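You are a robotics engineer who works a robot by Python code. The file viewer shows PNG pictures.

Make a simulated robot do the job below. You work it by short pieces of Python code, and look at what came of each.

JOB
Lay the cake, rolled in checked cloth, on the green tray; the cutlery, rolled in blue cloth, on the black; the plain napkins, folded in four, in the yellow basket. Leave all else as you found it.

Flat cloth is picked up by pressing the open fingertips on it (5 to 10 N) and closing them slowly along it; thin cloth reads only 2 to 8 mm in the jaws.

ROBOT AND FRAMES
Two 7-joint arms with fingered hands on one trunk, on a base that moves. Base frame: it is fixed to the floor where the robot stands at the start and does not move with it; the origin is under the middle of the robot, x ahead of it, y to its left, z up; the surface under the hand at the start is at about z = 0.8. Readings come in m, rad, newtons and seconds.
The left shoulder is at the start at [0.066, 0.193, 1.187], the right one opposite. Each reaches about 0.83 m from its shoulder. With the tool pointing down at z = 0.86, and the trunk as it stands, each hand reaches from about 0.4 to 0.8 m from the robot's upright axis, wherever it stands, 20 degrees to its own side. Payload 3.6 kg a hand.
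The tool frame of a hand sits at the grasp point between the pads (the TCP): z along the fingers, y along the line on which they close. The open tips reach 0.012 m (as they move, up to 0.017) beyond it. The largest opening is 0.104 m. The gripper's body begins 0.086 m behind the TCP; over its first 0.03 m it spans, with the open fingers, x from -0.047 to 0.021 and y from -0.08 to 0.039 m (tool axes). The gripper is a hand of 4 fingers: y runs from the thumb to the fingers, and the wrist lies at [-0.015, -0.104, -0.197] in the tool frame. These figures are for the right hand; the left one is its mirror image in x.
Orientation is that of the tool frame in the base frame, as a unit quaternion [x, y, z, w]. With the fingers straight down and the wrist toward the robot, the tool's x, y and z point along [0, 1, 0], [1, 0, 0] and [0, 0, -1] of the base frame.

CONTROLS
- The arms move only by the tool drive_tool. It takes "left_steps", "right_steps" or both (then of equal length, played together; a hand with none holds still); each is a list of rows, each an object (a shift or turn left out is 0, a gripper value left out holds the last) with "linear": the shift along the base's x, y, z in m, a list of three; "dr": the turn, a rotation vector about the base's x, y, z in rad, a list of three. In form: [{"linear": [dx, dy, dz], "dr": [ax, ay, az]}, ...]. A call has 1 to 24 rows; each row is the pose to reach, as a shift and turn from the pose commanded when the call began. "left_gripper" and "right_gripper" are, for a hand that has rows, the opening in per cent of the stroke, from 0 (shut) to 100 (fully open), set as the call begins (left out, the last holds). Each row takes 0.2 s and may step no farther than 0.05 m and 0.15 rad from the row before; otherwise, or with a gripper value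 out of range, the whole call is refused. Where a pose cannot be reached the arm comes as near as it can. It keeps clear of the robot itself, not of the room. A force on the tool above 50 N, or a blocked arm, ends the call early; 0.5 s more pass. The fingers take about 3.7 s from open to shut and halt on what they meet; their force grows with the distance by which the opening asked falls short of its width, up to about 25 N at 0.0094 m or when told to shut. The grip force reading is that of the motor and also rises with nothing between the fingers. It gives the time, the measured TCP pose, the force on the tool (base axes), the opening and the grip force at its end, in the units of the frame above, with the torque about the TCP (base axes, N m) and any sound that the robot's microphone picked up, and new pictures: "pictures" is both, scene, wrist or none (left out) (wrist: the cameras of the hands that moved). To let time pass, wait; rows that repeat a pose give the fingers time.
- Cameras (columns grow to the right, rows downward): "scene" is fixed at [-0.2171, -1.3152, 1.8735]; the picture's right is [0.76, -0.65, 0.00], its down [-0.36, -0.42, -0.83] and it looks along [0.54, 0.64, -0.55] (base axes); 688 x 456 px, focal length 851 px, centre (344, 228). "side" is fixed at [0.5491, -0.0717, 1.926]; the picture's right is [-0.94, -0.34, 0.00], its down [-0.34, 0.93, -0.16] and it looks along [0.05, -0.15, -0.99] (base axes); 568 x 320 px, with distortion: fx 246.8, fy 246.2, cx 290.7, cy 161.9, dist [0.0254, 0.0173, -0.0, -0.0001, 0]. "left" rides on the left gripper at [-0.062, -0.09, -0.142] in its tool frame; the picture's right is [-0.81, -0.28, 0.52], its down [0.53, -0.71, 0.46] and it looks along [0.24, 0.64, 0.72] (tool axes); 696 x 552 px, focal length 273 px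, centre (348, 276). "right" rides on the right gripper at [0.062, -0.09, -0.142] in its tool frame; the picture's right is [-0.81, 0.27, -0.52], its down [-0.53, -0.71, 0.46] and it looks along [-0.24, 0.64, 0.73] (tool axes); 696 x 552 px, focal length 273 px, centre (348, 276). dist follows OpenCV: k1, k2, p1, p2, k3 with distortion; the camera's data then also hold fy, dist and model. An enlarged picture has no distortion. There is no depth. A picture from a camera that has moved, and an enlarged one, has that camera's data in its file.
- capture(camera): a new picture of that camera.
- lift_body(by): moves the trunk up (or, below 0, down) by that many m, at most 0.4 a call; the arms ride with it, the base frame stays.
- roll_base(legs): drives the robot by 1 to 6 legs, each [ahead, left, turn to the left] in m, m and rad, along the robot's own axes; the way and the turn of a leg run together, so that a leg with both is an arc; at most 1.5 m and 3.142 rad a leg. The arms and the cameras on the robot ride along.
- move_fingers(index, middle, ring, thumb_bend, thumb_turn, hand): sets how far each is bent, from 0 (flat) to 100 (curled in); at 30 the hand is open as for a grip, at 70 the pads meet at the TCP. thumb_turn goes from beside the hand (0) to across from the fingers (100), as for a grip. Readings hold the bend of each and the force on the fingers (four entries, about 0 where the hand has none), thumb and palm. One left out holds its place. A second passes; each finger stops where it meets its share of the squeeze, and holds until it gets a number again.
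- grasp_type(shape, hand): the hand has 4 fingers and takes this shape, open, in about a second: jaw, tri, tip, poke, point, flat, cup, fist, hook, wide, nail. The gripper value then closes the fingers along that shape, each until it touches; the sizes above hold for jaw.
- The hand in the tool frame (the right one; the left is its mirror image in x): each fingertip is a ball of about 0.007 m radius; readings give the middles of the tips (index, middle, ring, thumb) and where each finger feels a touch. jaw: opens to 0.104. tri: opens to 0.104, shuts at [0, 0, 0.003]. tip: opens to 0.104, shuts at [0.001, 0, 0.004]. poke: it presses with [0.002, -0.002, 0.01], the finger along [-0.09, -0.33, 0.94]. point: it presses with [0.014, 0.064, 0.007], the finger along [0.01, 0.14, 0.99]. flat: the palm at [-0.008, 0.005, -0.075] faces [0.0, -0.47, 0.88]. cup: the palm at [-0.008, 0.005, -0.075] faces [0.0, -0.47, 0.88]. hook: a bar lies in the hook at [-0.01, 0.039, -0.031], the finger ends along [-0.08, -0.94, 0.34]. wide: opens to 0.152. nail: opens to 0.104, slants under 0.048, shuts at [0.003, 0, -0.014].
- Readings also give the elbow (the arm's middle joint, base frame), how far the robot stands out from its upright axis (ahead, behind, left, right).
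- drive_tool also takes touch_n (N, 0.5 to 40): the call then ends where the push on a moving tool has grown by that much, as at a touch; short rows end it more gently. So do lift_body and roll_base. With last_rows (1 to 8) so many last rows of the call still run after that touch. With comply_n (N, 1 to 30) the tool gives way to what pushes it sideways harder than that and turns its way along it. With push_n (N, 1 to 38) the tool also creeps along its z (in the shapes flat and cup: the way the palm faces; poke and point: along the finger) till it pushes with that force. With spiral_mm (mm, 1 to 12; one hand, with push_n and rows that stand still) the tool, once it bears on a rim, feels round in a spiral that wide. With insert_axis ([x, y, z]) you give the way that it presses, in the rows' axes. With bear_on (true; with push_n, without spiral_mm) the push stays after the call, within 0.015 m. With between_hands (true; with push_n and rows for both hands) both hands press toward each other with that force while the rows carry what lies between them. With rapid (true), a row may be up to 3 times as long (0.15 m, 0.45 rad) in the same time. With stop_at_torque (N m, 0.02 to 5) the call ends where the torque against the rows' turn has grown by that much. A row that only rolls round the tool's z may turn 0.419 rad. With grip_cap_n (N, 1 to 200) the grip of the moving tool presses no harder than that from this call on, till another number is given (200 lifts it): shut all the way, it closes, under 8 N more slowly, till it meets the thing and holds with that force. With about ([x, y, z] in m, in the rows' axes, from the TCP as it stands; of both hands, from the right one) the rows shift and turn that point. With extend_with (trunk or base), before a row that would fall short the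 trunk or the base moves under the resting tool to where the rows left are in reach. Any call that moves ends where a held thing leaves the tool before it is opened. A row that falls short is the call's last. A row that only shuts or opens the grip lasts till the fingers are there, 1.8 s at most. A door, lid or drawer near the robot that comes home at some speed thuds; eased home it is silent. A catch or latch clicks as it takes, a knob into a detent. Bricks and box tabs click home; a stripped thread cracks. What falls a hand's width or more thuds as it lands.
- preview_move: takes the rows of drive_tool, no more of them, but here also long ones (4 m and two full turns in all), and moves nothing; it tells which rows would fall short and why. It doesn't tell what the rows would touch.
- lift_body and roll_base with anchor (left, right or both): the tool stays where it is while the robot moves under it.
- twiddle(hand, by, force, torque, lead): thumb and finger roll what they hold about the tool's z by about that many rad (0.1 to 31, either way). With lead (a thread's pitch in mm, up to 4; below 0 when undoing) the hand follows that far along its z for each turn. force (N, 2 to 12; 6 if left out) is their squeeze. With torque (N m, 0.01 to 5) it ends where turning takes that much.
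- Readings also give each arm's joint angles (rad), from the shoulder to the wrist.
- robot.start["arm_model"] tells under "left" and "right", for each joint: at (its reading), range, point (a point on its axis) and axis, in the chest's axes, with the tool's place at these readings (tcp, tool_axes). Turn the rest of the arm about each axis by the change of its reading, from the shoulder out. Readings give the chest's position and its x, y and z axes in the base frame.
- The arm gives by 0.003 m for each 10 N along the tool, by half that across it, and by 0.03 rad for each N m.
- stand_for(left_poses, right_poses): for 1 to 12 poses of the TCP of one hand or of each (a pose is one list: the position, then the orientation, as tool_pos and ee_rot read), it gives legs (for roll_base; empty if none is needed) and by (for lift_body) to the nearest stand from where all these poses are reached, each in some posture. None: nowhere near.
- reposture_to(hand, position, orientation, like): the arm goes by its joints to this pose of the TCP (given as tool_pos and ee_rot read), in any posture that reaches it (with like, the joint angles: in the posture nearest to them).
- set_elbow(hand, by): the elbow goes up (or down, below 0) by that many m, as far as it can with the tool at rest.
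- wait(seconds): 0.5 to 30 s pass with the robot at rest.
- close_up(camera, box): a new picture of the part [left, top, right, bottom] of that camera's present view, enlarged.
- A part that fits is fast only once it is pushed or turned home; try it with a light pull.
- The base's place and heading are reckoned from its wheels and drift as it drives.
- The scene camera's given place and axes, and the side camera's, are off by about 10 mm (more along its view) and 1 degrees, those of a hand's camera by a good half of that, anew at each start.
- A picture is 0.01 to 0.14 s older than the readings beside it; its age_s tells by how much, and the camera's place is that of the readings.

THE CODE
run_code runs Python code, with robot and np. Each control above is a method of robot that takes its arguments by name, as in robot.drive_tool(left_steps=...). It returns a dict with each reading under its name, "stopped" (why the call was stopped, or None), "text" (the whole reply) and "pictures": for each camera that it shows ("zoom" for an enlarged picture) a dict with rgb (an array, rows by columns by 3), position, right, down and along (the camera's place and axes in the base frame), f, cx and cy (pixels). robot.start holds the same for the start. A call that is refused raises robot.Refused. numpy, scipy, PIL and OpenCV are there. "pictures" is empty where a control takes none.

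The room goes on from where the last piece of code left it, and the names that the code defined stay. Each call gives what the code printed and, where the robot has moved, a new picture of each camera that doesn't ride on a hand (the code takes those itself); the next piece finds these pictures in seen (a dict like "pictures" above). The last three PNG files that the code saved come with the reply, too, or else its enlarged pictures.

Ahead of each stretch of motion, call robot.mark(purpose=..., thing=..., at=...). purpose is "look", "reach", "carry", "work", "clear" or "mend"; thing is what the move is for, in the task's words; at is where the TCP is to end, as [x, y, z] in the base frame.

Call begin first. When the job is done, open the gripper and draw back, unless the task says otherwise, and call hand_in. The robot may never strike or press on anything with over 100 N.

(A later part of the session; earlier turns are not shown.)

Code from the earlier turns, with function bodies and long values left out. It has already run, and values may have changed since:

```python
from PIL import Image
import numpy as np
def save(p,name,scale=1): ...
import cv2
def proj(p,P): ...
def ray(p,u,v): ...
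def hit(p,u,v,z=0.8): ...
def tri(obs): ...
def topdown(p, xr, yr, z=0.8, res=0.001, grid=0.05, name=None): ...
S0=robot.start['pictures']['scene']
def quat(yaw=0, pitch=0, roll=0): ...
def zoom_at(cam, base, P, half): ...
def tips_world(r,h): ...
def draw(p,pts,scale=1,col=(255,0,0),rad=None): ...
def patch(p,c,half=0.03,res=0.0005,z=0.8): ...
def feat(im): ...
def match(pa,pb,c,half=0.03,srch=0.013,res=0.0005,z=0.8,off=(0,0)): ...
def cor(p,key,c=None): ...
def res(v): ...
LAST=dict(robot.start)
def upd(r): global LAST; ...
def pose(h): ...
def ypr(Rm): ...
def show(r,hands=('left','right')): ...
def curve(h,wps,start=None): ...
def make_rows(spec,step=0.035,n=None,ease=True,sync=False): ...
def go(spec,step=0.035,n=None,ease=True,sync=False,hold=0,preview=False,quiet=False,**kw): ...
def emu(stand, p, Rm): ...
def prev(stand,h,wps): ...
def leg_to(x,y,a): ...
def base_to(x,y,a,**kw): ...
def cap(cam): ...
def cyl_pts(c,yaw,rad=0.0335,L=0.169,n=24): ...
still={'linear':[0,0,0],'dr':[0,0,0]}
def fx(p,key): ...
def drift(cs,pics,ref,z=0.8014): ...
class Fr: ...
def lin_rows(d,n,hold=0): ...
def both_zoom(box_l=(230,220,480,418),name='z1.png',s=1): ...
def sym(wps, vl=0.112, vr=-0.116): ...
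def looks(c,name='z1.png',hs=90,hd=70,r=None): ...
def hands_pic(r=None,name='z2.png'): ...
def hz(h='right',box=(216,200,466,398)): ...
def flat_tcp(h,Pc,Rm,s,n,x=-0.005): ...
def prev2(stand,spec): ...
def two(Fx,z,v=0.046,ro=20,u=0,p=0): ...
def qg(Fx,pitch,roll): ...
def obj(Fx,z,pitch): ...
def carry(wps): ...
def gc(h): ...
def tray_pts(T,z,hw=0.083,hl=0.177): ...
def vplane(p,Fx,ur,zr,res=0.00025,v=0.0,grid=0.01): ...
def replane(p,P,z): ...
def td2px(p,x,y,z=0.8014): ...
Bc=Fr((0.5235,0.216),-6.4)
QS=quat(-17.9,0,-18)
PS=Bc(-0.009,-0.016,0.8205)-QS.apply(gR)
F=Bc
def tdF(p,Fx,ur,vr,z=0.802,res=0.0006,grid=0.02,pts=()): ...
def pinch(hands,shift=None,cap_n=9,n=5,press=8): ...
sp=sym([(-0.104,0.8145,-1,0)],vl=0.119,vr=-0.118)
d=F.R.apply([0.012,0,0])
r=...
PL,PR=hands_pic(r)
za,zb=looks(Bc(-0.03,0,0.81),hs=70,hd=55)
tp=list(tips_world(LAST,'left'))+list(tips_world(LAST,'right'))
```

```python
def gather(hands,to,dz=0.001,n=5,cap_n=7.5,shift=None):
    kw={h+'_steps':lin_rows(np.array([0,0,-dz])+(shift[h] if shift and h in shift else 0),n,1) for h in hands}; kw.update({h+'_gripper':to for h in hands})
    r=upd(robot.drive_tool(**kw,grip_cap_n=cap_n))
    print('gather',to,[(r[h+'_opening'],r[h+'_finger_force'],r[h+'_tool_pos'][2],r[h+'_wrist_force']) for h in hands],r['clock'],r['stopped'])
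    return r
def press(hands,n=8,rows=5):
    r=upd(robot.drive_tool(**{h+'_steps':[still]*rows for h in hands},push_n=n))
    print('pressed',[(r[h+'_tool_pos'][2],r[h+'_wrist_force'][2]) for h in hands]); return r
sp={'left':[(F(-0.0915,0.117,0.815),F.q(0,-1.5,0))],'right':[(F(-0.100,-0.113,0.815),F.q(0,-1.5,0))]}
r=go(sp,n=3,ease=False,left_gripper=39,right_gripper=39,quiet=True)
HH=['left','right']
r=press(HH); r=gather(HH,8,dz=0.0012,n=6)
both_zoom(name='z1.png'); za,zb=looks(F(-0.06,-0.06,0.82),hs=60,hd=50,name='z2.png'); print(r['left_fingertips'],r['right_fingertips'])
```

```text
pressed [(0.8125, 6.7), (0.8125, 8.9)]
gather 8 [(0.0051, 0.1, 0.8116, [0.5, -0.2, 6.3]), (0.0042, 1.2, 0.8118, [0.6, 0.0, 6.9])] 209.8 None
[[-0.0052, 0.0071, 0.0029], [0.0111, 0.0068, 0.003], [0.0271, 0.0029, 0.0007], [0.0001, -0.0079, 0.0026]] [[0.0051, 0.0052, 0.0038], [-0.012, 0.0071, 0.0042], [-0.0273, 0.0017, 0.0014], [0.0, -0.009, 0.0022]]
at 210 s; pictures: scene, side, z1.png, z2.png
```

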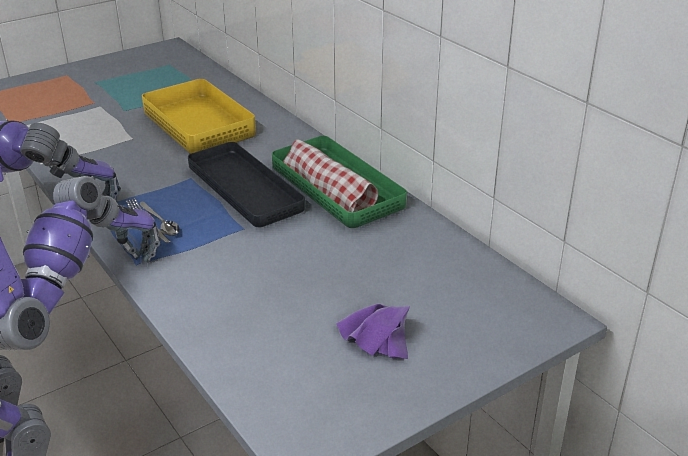

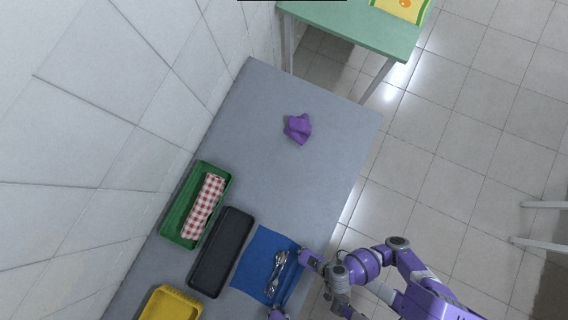

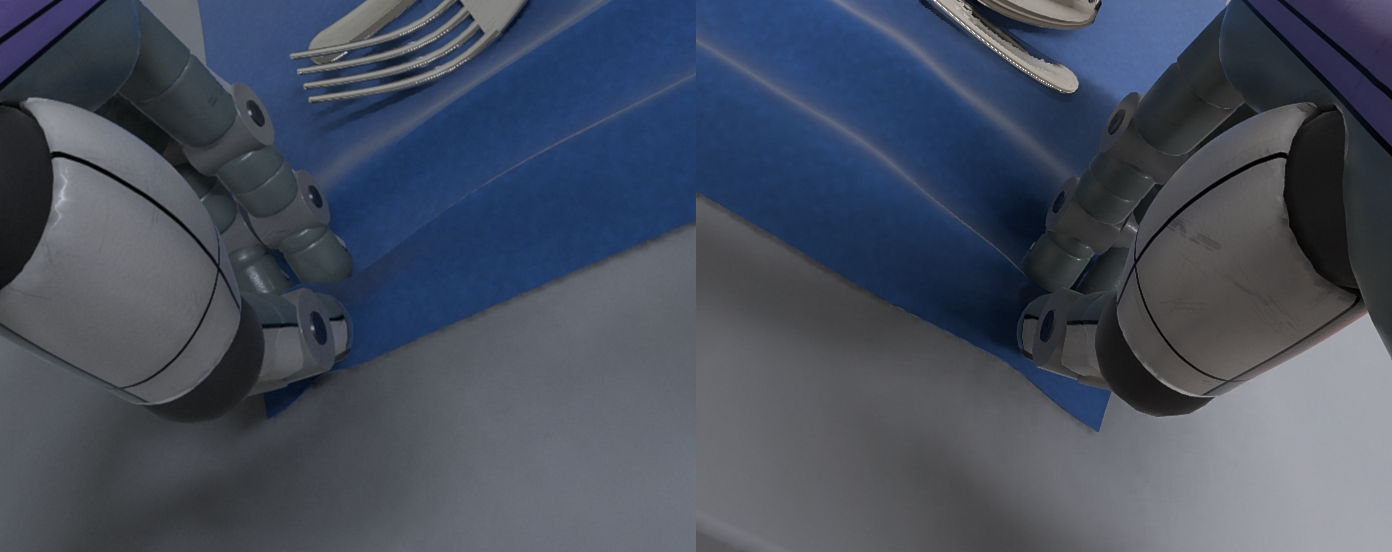

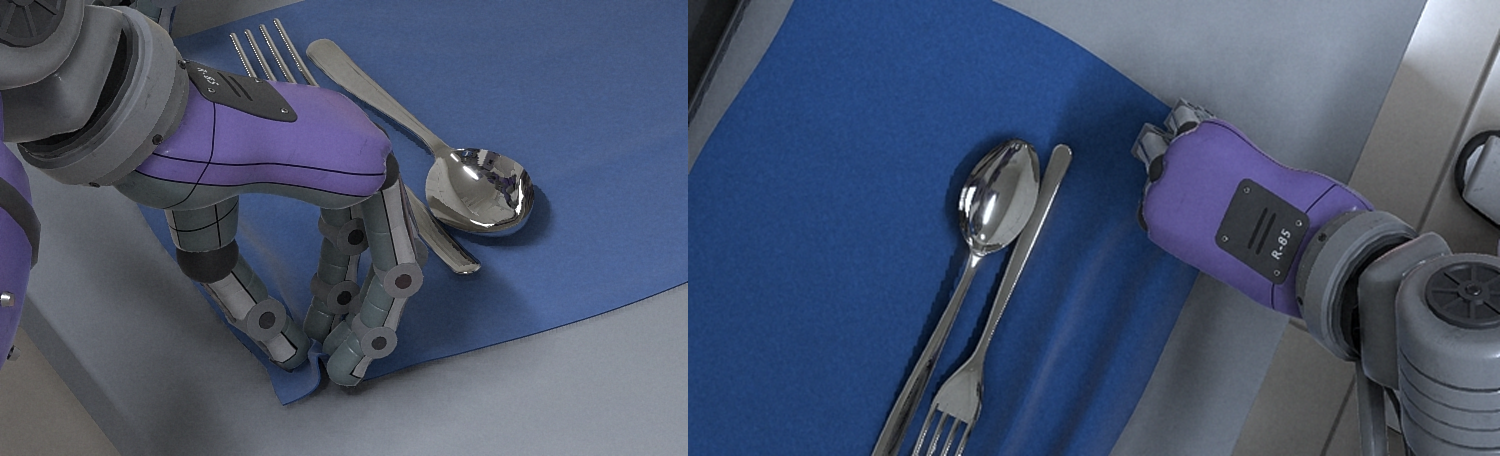

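```python
r=upd(robot.drive_tool(left_steps=[still]*2,right_steps=[still]*2,left_gripper=0,right_gripper=0,grip_cap_n=6)); show(r); print(r['left_fingertips'],r['right_fingertips'])
robot.mark(purpose='work',thing='roll the cutlery in the blue cloth',at=list(map(float,F(0.03,-0.116,0.82))))
sp={'left':[(F(-0.084,0.116,0.828),F.q(0,2,-1)),(F(-0.066,0.115,0.845),F.q(0,8,-3))],'right':[(F(-0.091,-0.113,0.828),F.q(0,2,1)),(F(-0.069,-0.113,0.845),F.q(0,8,3))]}
r=go(sp,step=0.009,sync=True)
both_zoom((200,170,560,455),name='z1.png'); za,zb=looks(F(-0.04,-0.06,0.83),hs=60,hd=50,name='z2.png'); print(r['left_fingertips'],r['right_fingertips'])
```

```text
t 210.7 stopped: None base [0.0129, 0.267, -0.08]
  left pos [0.4469, 0.3422, 0.8117] ypr [-6.4 -1.8 -0.1] F [0.0, 0.2, 6.2] open 0.0021 grip 5.8 [0.0, 0.0, 0.0, 0.0, 0.9, 0.0] elbow [0.2, 0.616, 0.944]
  right pos [0.4118, 0.1152, 0.8114] ypr [-6.4 -1.7  0.2] F [-0.1, -0.6, 5.9] open 0.0039 grip 6.5 [0.1, 0.0, 0.0, 0.0, 0.7, 0.1] elbow [0.083, -0.041, 0.893]
  > left joints allow a turn about the tool's z of: [4.363, -1.571]
  > right joints allow a turn about the tool's z of: [1.396, -4.538]
  > stops so far: 1
[[-0.0067, 0.0061, 0.0038], [0.0106, 0.0061, 0.0016], [0.0282, 0.0012, 0.0009], [0.0002, -0.0067, 0.0028]] [[0.0069, 0.0053, 0.0033], [-0.0113, 0.0046, 0.003], [-0.0273, 0.0017, 0.0014], [-0.0002, -0.0088, 0.0016]]
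t 213.0 stopped: None base [0.013, 0.267, -0.08]
  left pos [0.47, 0.3377, 0.8413] ypr [-6.1  8.  -3. ] F [0.0, -0.1, -0.4] open 0.0018 grip 5.8 [0.0, 0.0, 0.1, 0.0, 0.0, 0.0] elbow [0.243, 0.596, 0.954]
  right pos [0.4416, 0.1111, 0.842] ypr [-6.4  8.2  3. ] F [0.2, 0.8, -0.1] open 0.0039 grip 6.2 [0.1, 0.0, 0.0, 0.0, 0.0, 0.1] elbow [0.149, -0.027, 0.9]
  > left joints allow a turn about the tool's z of: [3.84, -0.524]
  > right joints allow a turn about the tool's z of: [1.047, -4.014]
  > stops so far: 1
[[-0.0067, 0.0061, 0.0038], [0.0112, 0.0038, 0.0034], [0.0275, 0.0016, 0.0012], [0.0002, -0.0067, 0.0028]] [[0.0069, 0.0053, 0.0033], [-0.0113, 0.0046, 0.003], [-0.0273, 0.0017, 0.0014], [0.0001, -0.0073, 0.0025]]
at 213 s; pictures: scene, side, z1.png, z2.png
```

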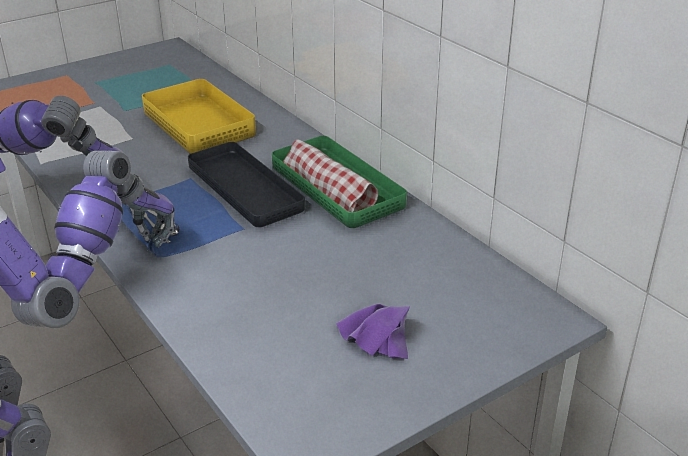

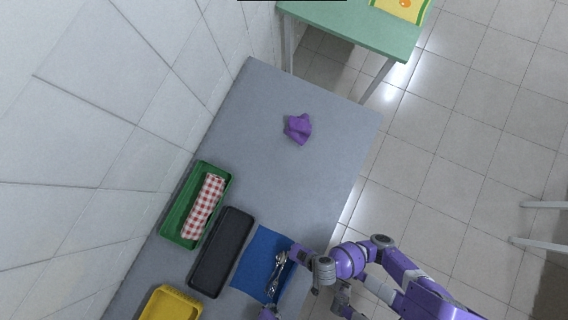

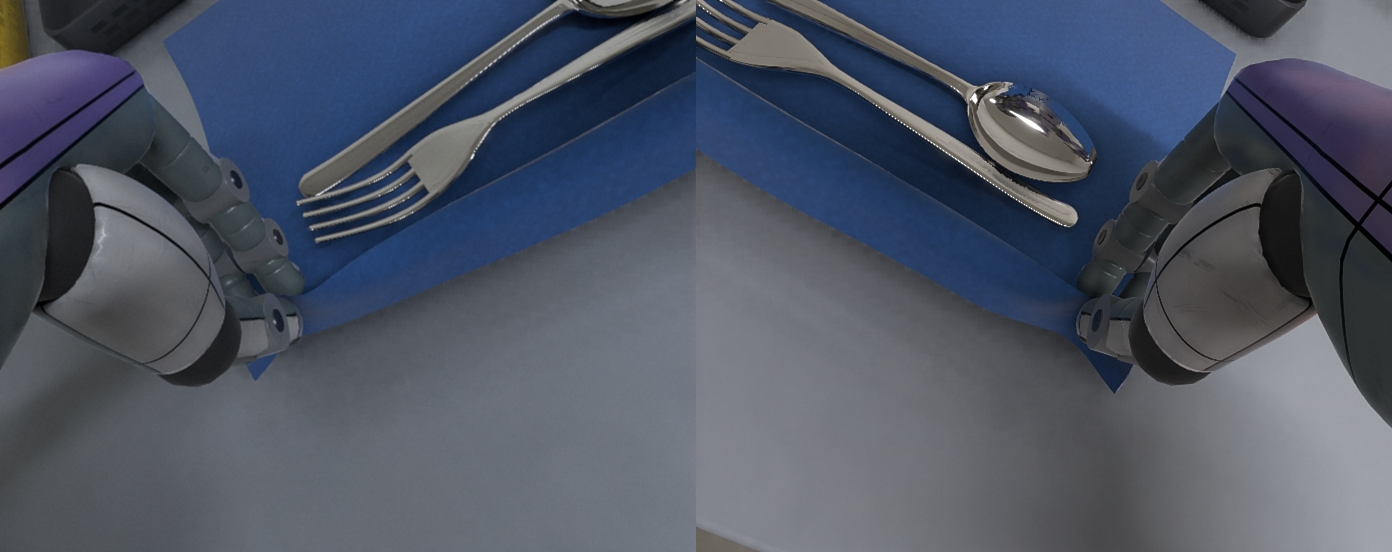

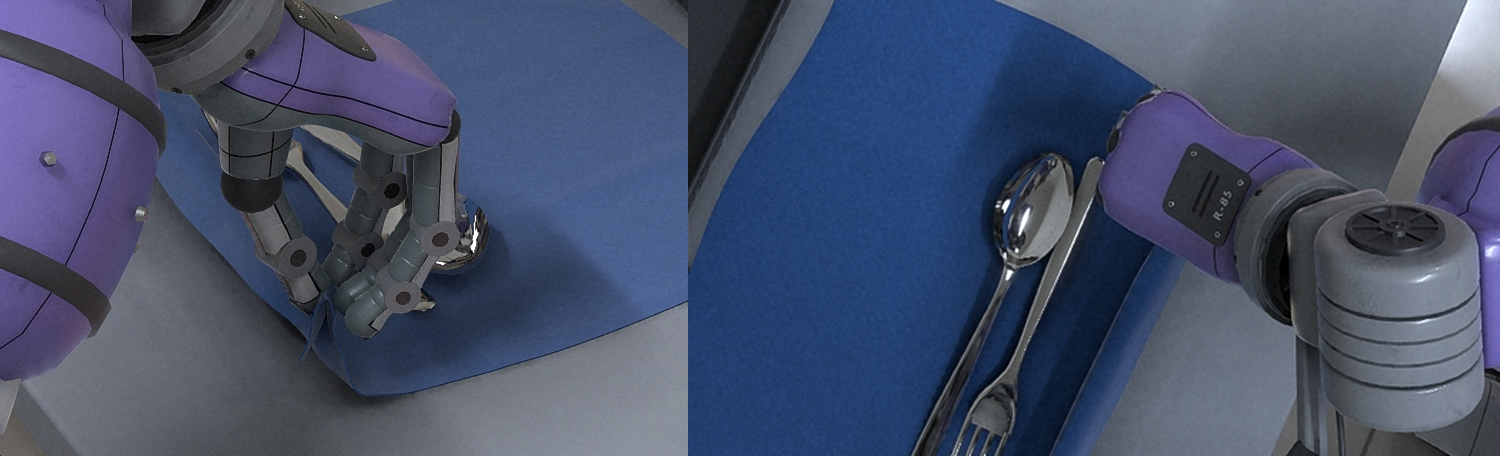

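```python
sp=sym([(-0.035,0.850,16,5),(0.0,0.846,22,6),(0.026,0.830,26,6)],vl=0.115,vr=-0.113)
r=go(sp,step=0.011,sync=True,pictures='wrist')
PL,PR=hands_pic(r); za,zb=looks(F(0.0,-0.04,0.82),hs=65,hd=50)
Image.fromarray(tdF(zb,F,(-0.1,0.17),(-0.17,0.17),z=0.815,res=0.0005)).save('z3.png')
```

```text
t 216.2 stopped: None base [0.013, 0.267, -0.08]
  left pos [0.5623, 0.3272, 0.8308] ypr [-6.6 26.1 -6.3] F [-0.2, -0.3, -0.6] open 0.0018 grip 6.3 [0.0, 0.0, 0.0, 0.0, 0.1, 0.0] elbow [0.326, 0.526, 0.99]
  right pos [0.5372, 0.1012, 0.8298] ypr [-6.4 25.8  5.9] F [0.1, 1.7, -0.5] open 0.0039 grip 5.9 [0.0, 0.0, 0.0, 0.1, 0.0, 0.1] elbow [0.262, -0.011, 0.956]
  > left joints allow a turn about the tool's z of: [1.396, -1.571]
  > right joints allow a turn about the tool's z of: [1.571, -1.571]
  > stops so far: 1
at 216 s; pictures: scene, side, z2.png, z1.png, z3.png
```

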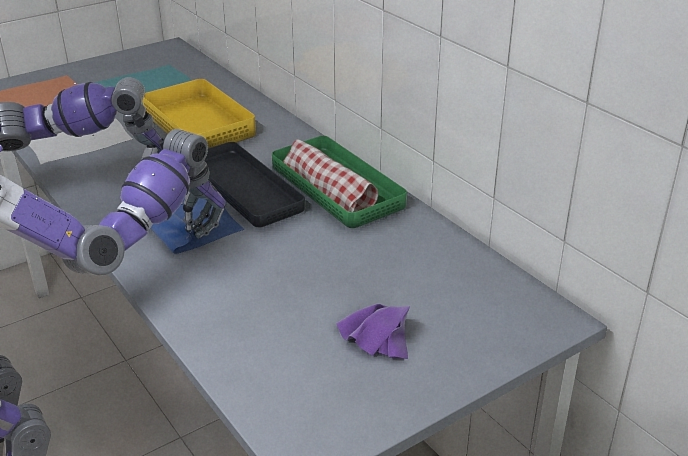

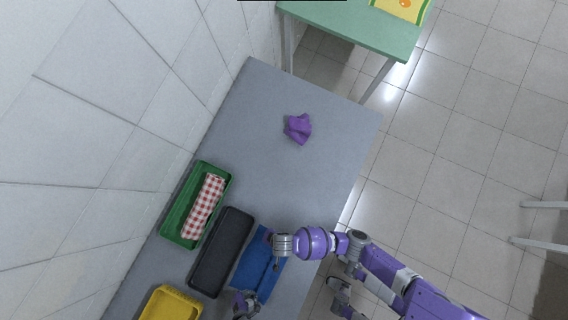

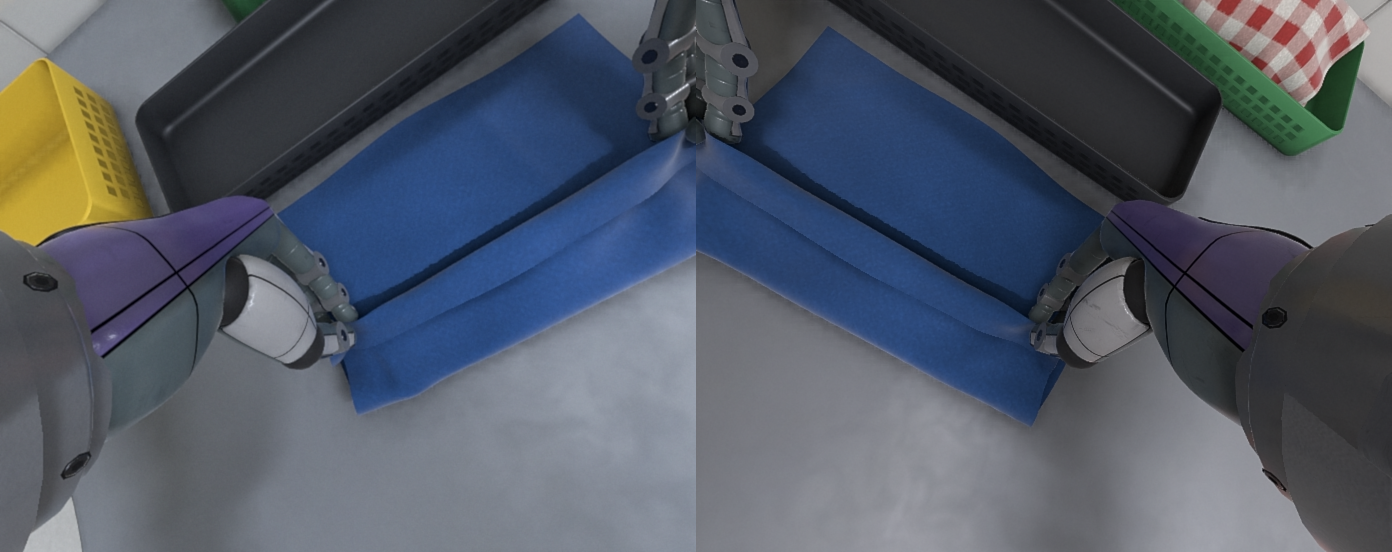

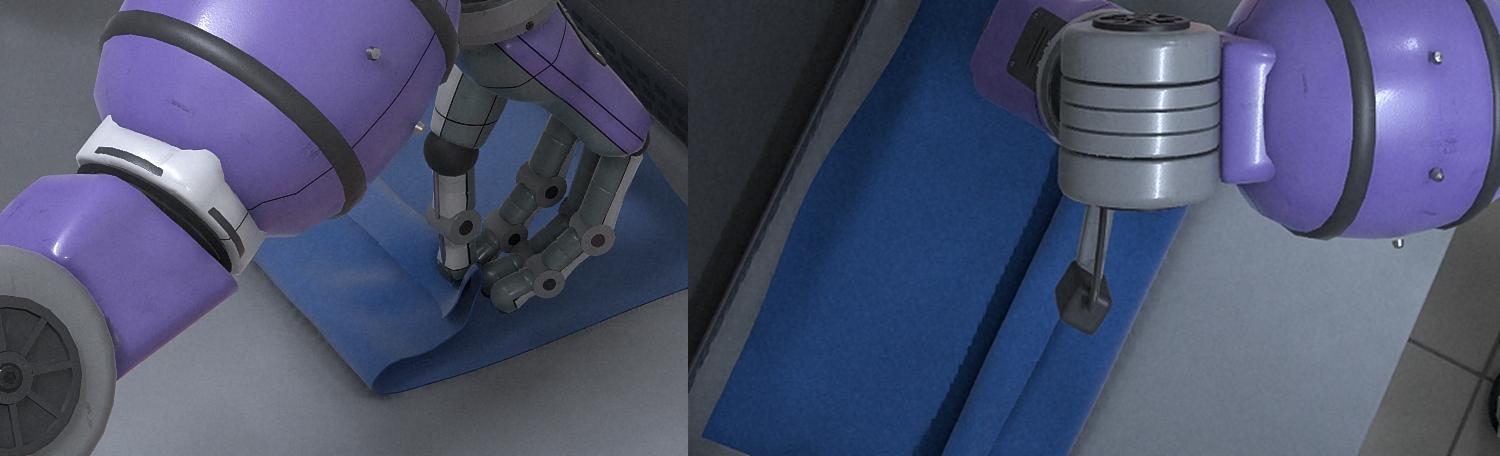

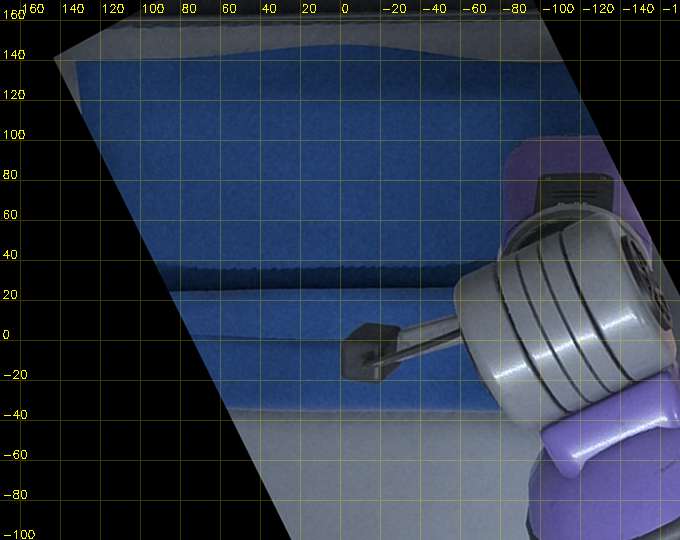

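```python
import inspect, time
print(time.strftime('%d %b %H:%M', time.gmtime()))
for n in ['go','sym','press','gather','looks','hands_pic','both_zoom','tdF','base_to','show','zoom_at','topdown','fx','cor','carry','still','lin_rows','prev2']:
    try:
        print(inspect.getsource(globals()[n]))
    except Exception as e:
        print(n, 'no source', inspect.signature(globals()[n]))
show(LAST,['left','right'])
```

```text
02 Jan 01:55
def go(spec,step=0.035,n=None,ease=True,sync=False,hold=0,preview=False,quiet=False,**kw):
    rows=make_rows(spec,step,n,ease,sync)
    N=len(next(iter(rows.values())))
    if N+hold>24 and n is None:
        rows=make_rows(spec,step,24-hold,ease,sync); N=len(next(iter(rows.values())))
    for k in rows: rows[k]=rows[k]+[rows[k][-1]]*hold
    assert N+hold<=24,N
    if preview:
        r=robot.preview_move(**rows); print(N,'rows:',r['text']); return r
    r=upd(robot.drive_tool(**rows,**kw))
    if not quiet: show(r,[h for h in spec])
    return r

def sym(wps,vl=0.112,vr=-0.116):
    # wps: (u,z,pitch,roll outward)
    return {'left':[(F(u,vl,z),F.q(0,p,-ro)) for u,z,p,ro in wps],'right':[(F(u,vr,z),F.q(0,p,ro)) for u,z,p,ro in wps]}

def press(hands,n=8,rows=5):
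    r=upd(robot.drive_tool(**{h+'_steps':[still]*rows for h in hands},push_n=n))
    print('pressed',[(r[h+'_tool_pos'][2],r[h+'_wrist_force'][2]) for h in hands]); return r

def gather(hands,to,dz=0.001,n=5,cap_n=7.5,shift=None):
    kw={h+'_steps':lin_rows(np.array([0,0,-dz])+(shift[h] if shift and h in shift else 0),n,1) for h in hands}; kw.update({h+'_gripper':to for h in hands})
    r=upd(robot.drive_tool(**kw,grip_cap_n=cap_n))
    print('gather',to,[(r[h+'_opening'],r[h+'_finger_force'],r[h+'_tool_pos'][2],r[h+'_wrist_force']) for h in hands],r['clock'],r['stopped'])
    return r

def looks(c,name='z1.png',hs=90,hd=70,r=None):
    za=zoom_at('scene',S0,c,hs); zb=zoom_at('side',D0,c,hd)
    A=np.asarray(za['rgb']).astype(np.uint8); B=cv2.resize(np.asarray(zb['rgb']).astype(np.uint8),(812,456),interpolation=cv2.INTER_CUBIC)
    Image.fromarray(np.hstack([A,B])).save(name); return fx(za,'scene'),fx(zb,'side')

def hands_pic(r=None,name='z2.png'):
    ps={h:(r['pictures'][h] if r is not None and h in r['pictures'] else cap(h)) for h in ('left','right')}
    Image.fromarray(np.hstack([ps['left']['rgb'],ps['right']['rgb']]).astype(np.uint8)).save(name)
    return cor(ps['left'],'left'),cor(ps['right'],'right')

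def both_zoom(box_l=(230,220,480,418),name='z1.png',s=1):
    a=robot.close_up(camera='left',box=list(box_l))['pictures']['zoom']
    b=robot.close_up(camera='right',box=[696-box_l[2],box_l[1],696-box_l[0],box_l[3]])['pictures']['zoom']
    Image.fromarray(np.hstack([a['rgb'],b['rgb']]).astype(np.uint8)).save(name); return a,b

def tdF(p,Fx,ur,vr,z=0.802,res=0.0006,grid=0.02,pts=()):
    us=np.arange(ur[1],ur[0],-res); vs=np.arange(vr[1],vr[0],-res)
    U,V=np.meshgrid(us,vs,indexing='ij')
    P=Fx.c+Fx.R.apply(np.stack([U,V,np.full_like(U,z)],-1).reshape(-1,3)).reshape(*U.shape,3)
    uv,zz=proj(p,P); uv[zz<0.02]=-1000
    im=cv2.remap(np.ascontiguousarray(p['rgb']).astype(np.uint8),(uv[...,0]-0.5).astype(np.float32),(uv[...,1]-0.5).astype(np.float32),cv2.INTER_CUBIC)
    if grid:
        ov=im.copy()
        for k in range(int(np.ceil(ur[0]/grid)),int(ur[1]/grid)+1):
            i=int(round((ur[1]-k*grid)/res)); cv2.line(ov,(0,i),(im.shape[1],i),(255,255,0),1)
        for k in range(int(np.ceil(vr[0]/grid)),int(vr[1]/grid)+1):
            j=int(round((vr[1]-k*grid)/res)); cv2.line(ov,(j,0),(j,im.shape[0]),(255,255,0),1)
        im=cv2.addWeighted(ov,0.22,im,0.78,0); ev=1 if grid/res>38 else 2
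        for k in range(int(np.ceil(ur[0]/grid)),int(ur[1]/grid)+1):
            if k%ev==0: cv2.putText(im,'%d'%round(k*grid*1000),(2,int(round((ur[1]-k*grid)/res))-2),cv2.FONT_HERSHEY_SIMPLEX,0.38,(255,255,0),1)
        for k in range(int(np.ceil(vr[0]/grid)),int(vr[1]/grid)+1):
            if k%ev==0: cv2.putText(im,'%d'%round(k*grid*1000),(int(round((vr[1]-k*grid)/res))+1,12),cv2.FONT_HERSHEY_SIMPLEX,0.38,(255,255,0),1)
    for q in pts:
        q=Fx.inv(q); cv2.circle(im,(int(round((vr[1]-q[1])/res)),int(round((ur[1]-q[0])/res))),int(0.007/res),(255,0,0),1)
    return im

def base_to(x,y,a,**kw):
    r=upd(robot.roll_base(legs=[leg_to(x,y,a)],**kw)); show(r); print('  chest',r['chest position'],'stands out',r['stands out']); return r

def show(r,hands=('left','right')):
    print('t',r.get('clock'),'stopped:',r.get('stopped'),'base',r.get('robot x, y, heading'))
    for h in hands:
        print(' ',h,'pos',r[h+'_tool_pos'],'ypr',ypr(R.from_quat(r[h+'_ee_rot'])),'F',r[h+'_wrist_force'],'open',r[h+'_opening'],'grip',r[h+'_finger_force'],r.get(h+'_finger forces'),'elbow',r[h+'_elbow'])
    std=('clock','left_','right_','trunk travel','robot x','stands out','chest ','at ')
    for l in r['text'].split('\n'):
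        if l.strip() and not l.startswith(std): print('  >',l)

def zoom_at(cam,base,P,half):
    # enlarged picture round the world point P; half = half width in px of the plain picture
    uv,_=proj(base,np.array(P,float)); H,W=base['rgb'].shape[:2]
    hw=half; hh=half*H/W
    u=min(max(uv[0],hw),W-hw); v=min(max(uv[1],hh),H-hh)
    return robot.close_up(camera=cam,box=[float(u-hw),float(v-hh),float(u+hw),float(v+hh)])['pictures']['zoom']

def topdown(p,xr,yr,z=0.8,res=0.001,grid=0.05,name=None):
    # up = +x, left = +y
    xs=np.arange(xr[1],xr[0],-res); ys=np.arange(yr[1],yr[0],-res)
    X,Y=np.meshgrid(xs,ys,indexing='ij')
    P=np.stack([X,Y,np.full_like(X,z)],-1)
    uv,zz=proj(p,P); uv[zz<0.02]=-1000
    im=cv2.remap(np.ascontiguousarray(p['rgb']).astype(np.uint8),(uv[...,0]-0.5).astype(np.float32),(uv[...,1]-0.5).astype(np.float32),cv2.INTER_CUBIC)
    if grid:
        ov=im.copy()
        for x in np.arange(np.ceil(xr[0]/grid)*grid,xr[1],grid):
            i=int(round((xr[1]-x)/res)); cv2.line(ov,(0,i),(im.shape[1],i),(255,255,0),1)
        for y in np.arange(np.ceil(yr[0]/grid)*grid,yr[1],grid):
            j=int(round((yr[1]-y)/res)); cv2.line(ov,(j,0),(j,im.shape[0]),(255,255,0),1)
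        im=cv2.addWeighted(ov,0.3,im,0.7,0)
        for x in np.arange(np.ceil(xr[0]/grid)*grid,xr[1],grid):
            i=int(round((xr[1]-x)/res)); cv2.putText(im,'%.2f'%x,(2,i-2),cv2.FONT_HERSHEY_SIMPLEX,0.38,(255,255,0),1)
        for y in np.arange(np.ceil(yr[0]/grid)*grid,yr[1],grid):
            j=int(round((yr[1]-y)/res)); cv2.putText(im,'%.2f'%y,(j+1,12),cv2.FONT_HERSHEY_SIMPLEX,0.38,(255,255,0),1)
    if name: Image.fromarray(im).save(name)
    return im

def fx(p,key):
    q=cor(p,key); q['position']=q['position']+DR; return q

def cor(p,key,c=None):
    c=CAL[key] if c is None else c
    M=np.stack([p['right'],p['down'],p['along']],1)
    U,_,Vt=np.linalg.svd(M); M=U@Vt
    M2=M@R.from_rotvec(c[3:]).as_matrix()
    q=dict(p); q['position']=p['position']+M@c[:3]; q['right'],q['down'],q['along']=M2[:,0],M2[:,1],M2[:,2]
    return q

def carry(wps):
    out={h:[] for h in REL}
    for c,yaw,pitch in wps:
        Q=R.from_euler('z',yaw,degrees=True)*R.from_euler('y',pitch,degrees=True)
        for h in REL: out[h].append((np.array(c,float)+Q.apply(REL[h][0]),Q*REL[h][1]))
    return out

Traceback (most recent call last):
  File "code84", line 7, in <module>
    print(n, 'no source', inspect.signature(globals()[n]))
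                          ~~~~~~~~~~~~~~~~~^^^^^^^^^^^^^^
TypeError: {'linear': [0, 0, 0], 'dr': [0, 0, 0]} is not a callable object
at 216 s; pictures: none, as the robot has not moved
```

```python
show(LAST,['left','right'])
zs,zd=looks(F(0.03,0,0.81),'z1.png',hs=90,hd=55)
PL,PR=hands_pic(None,'z2.png')
a=tdF(PL,F,(-0.1,0.2),(-0.2,0.2),z=0.803,res=0.0007); b=tdF(PR,F,(-0.1,0.2),(-0.2,0.2),z=0.803,res=0.0007)
Image.fromarray(np.hstack([a,b])).save('z3.png')
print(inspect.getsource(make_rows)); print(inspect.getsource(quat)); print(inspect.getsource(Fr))
```

```text
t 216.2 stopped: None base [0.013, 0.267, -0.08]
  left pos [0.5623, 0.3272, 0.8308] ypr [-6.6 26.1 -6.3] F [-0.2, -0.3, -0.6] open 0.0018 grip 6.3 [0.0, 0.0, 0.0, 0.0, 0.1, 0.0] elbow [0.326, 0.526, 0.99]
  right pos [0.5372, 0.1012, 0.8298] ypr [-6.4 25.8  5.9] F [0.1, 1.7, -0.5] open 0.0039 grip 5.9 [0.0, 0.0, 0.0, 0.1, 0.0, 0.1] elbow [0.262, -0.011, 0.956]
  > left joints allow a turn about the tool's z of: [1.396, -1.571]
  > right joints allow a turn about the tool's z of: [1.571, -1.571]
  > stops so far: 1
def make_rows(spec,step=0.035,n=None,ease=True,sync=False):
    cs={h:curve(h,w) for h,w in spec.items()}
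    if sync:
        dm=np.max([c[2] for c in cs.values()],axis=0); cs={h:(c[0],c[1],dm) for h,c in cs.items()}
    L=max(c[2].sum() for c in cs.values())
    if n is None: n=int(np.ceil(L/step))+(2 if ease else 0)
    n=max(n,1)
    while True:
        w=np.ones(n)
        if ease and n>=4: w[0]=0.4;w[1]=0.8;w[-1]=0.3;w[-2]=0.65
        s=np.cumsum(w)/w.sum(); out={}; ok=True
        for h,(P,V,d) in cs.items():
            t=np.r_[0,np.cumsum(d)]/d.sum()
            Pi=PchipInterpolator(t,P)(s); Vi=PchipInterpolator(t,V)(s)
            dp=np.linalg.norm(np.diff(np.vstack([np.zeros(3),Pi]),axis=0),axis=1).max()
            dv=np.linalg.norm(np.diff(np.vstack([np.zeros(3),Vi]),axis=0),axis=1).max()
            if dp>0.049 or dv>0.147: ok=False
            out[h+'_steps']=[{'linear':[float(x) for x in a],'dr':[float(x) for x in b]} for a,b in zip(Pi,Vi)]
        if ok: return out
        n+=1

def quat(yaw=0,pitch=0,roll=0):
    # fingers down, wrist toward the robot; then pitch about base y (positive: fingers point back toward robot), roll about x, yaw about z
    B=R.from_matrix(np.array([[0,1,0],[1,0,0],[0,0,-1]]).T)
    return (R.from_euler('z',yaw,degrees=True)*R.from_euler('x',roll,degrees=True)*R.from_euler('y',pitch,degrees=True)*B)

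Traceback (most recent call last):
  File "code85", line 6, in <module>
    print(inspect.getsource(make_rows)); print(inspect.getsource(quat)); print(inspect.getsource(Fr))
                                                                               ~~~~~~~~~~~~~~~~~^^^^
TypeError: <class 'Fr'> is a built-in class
at 216 s; pictures: z1.png, z2.png, z3.png
```

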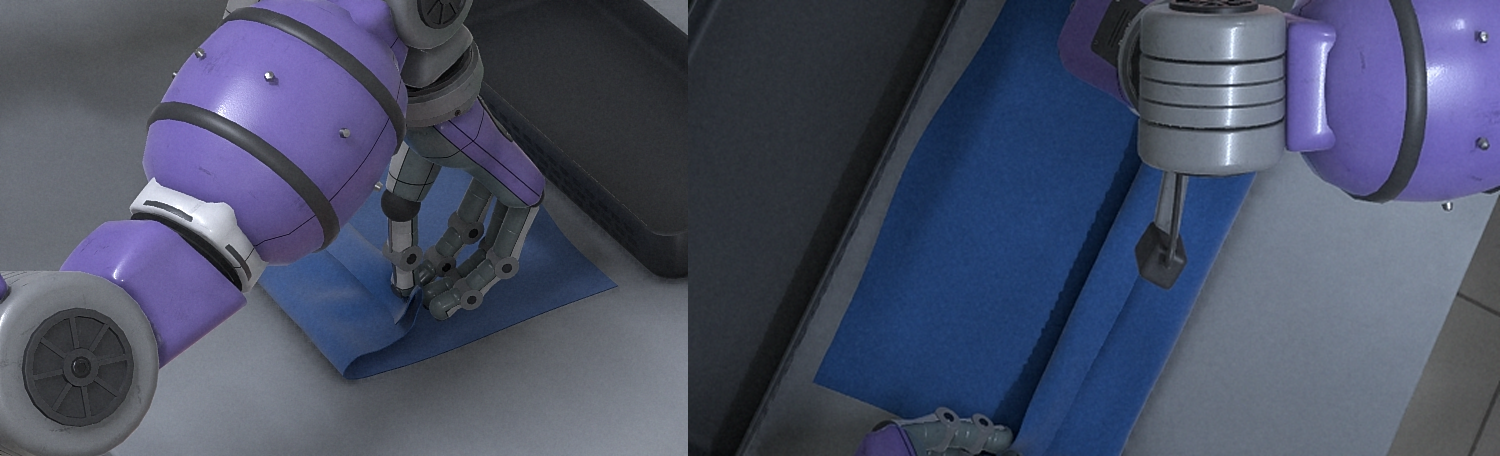

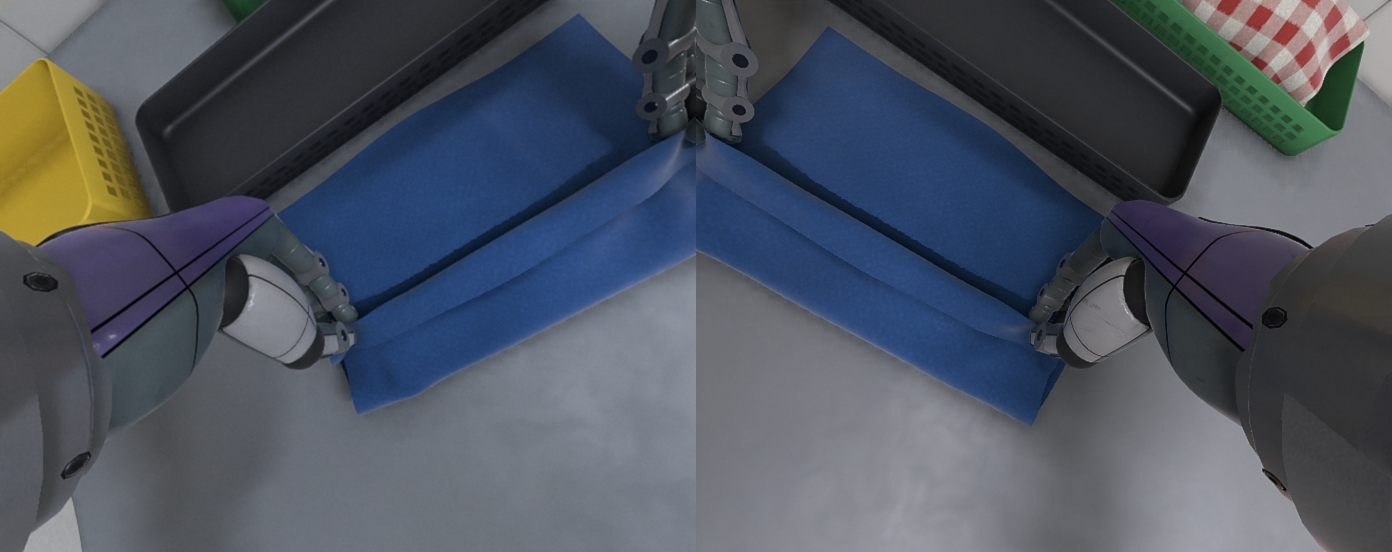

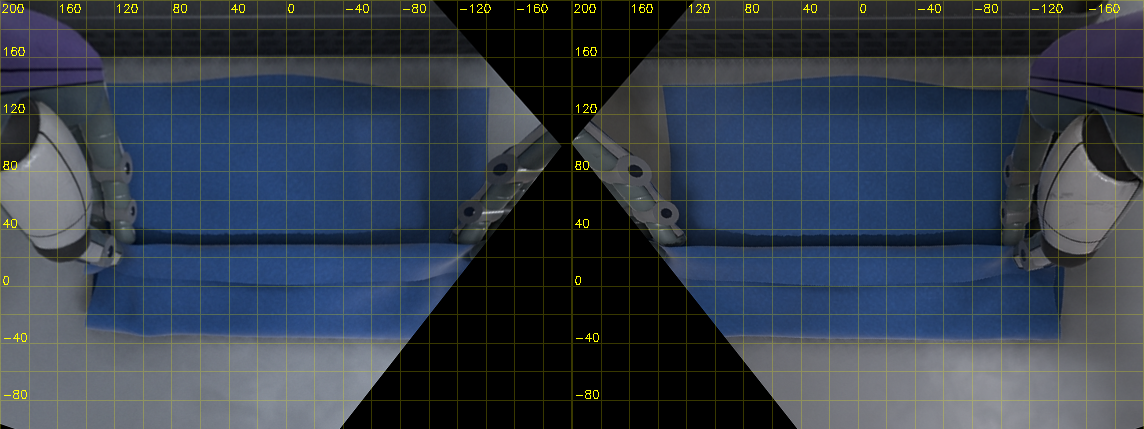

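```python
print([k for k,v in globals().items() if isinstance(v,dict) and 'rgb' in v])
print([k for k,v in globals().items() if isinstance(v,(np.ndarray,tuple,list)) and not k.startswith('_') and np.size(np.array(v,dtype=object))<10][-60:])
za=zoom_at('scene',S0,F(-0.01,-0.13,0.81),55)
a,b=both_zoom((270,280,450,423),'z2.png')
Image.fromarray(np.asarray(za['rgb']).astype(np.uint8)).save('z1.png')
import os; print([f for f in os.listdir('.') if f.endswith('.png')])
```

```text
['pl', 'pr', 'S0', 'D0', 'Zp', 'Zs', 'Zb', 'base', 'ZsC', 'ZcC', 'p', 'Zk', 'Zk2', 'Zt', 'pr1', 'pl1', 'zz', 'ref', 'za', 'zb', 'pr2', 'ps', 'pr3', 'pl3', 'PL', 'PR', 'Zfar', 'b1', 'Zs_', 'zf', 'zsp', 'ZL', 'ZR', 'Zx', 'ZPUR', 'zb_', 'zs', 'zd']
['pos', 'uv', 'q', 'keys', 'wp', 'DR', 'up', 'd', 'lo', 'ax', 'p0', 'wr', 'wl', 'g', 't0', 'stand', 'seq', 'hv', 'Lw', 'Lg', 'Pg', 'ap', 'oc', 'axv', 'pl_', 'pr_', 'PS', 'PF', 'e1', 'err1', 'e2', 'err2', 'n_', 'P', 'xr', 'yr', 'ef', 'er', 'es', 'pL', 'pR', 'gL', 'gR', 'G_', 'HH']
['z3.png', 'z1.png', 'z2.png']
at 216 s; pictures: z2.png, z1.png
```

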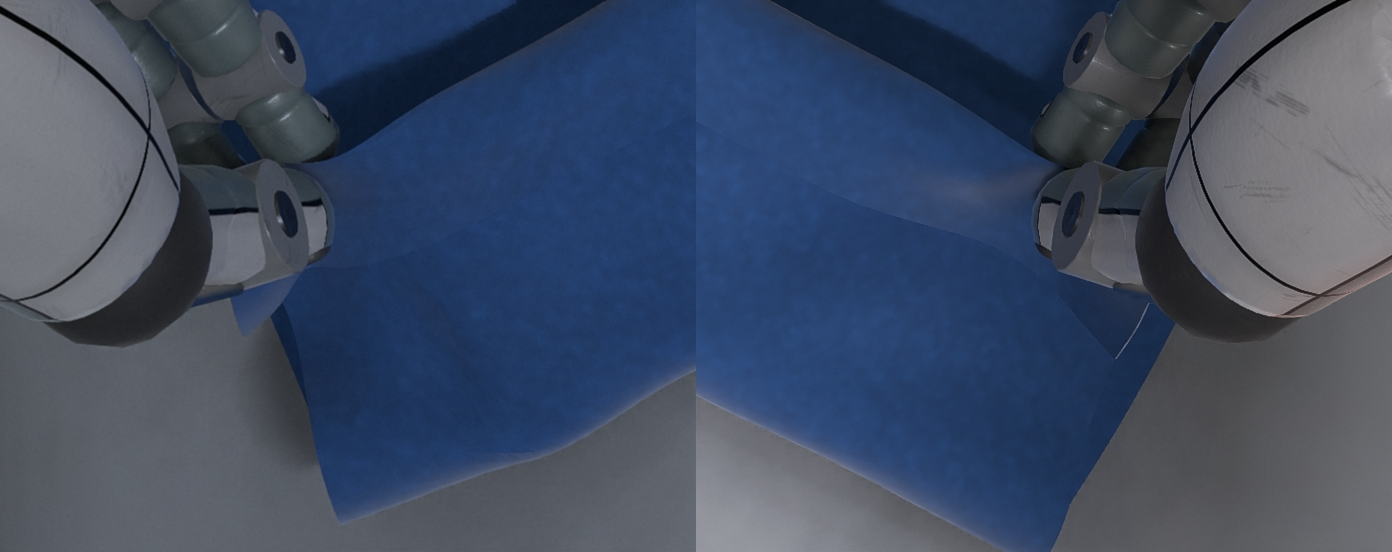

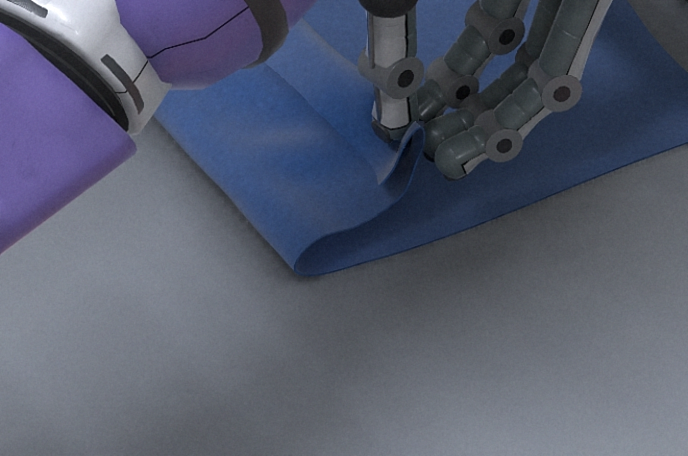

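```python
ims=[]
for k in ['pl','pr','zb_','Zs_','Zx','ZL','ZR','zf','zsp','b1','zb','zz']:
    p=globals()[k]
    try:
        im=tdF(p,F,(-0.1,0.1),(-0.16,0.16),z=0.806,res=0.0009)
    except Exception as e:
        print(k,e); continue
    cv2.putText(im,k,(150,40),cv2.FONT_HERSHEY_SIMPLEX,0.7,(255,0,0),2); ims.append(im)
while len(ims)%4: ims.append(np.zeros_like(ims[0]))
Image.fromarray(np.vstack([np.hstack(ims[i:i+4]) for i in range(0,len(ims),4)])).save('z1.png')
print(HH if np.size(np.array(HH,dtype=object))<10 else '')
```

```text
['left', 'right']
at 216 s; pictures: z1.png
```

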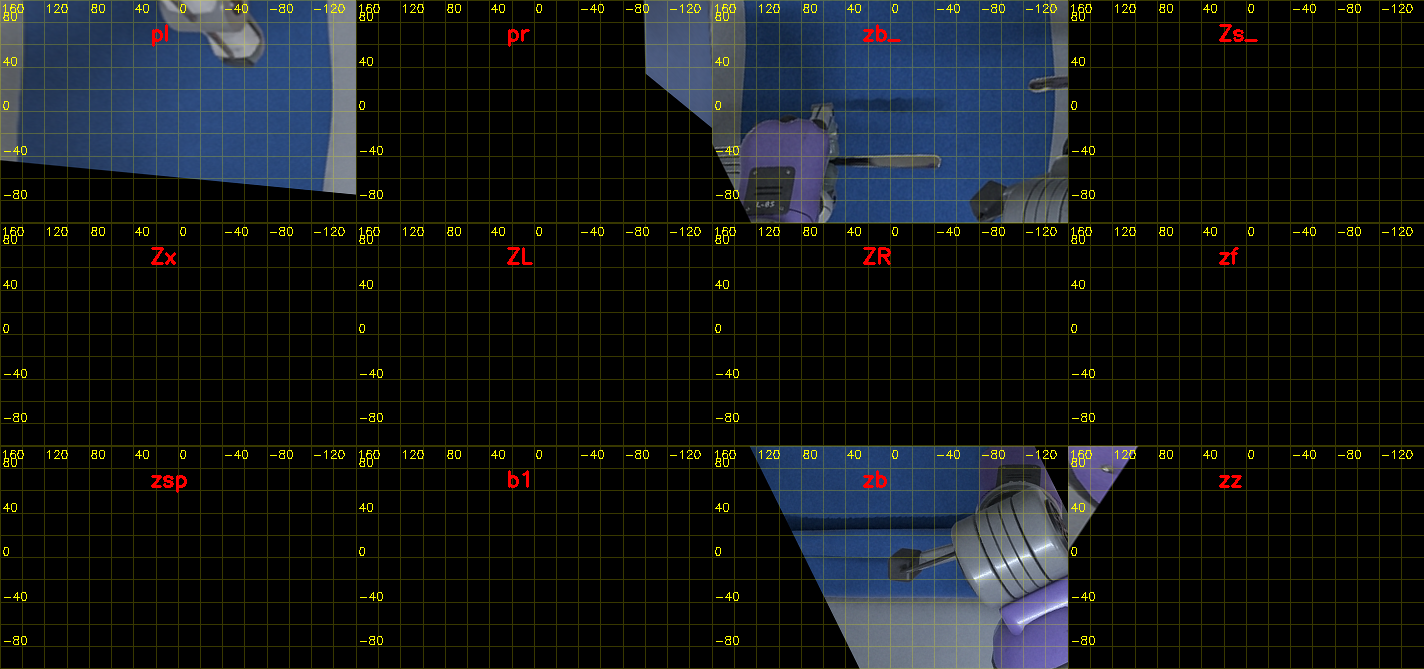

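```python
Z=fx(za,'scene')
pR_,qR_=pose('right')
def ray(p,uv):
    d=p['along']+p['right']*(uv[0]-p['cx'])/p['f']+p['down']*(uv[1]-p['cy'])/p['f']; return p['position'],d/np.linalg.norm(d)
def in_tool(p,uv,x,h='right'):
    P0,Q=pose(h); o,d=ray(p,uv); o=Q.inv().apply(o-P0); d=Q.inv().apply(d); t=(x-o[0])/d[0]; return (o+t*d).round(4)
for n,uv,x in [('ring tip',(450,164),-0.027),('ring DIP',(504,146),-0.037),('ring PIP',(562,94),-0.037),('idx tip',(428,113),0.006),('idx DIP',(461,91),-0.003),('idx PIP',(507,36),-0.003),('thumb joint',(405,77),-0.009)]:
    print(n,in_tool(Z,uv,x))
print({k:v for k,v in LAST.items() if 'tip' in k or 'bend' in k})
# rim
print(F.inv(hit(PL,(400,90),0.835)),F.inv(hit(PL,(400,110),0.80)))
```

```text
ring tip [-0.027   0.0031  0.0023]
ring DIP [-0.037   0.0143 -0.0125]
ring PIP [-0.037   0.0292 -0.0354]
idx tip [0.006  0.0109 0.0016]
idx DIP [-0.003   0.0138 -0.0138]
idx PIP [-0.003   0.0234 -0.0377]
thumb joint [-0.009  -0.0158 -0.0212]
{'left_bend': [70.0, 71.0, 71.0, 69.0, 100.0], 'left_fingertips': [[-0.0067, 0.0061, 0.0038], [0.0112, 0.0038, 0.0034], [0.0275, 0.0016, 0.0012], [0.0002, -0.0067, 0.0028]], 'right_bend': [70.0, 71.0, 71.0, 68.0, 100.0], 'right_fingertips': [[0.0069, 0.0053, 0.0033], [-0.0113, 0.0046, 0.003], [-0.0273, 0.0017, 0.0014], [0.0001, -0.0073, 0.0025]]}
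Traceback (most recent call last):
  File "code88", line 11, in <module>
    print(F.inv(hit(PL,(400,90),0.835)),F.inv(hit(PL,(400,110),0.80)))
                ~~~^^^^^^^^^^^^^^^^^^^
  File "code3", line 19, in hit
    d=ray(p,u,v); t=(z-p['position'][2])/d[2]; return p['position']+t*d
TypeError: ray() takes 2 positional arguments but 3 were given
at 216 s; pictures: none, as the robot has not moved
```

```python
def ray(p,u,v):
    xn=(u-p['cx'])/p['f']; yn=(v-p['cy'])/p.get('fy',p['f'])
    if 'dist' in p and p['dist'] is not None:
        q=cv2.undistortPoints(np.array([[[xn,yn]]],float),np.eye(3),np.array(p['dist'],float))[0,0]; xn,yn=q
    d=p['along']+xn*p['right']+yn*p['down']; return d/np.linalg.norm(d)
robot.mark(purpose='work',thing='blue cloth: lay the first flap down over the cutlery',at=F(0.031,0.113,0.823).tolist())
r=go(sym([(0.031,0.823,20,6)],0.114,-0.113),n=3)
robot.mark(purpose='reach',thing='far edge of the blue cloth',at=F(0.10,0.11,0.85).tolist())
r=go(sym([(0.036,0.825,14,5),(0.045,0.832,10,4),(0.075,0.852,3,2),(0.098,0.848,-1.5,0)],0.112,-0.112),n=11,left_gripper=39,right_gripper=39,pictures='wrist')
PL,PR=hands_pic(r,'z2.png')
a=tdF(PL,F,(-0.1,0.2),(-0.2,0.2),z=0.803,res=0.0007); b=tdF(PR,F,(-0.1,0.2),(-0.2,0.2),z=0.803,res=0.0007)
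Image.fromarray(np.hstack([a,b])).save('z3.png')
zs,zd=looks(F(0.03,-0.05,0.81),'z1.png',hs=80,hd=55)
```

```text
t 217.1 stopped: None base [0.013, 0.267, -0.08]
  left pos [0.5663, 0.3259, 0.8226] ypr [-6.1 20.4 -5.8] F [0.0, -0.5, -0.6] open 0.0018 grip 5.7 [0.0, 0.0, 0.0, 0.0, 0.0, 0.0] elbow [0.314, 0.535, 0.98]
  right pos [0.542, 0.1, 0.8229] ypr [-6.4 20.3  6.1] F [0.4, 1.6, -0.2] open 0.0039 grip 5.6 [0.0, 0.0, 0.0, 0.0, 0.1, 0.0] elbow [0.247, -0.015, 0.946]
  > left joints allow a turn about the tool's z of: [1.571, -1.745]
  > right joints allow a turn about the tool's z of: [1.745, -1.571]
  > stops so far: 1
t 219.8 stopped: None base [0.013, 0.267, -0.08]
  left pos [0.6342, 0.3167, 0.8483] ypr [-6.6 -1.5  0. ] F [-0.1, -0.2, -0.5] open 0.0396 grip 0.1 [0.1, 0.0, 0.0, 0.1, 0.0, 0.0] elbow [0.316, 0.533, 0.981]
  right pos [0.6078, 0.0939, 0.848] ypr [-6.4 -1.4 -0.5] F [0.1, 0.1, 0.3] open 0.0393 grip 0.1 [0.0, 0.0, 0.0, 0.1, 0.0, 0.0] elbow [0.2471, -0.014, 0.945]
  > left joints allow a turn about the tool's z of: [1.745, -1.745]
  > right joints allow a turn about the tool's z of: [1.745, -1.92]
  > stops so far: 1
at 220 s; pictures: scene, side, z2.png, z3.png, z1.png
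```

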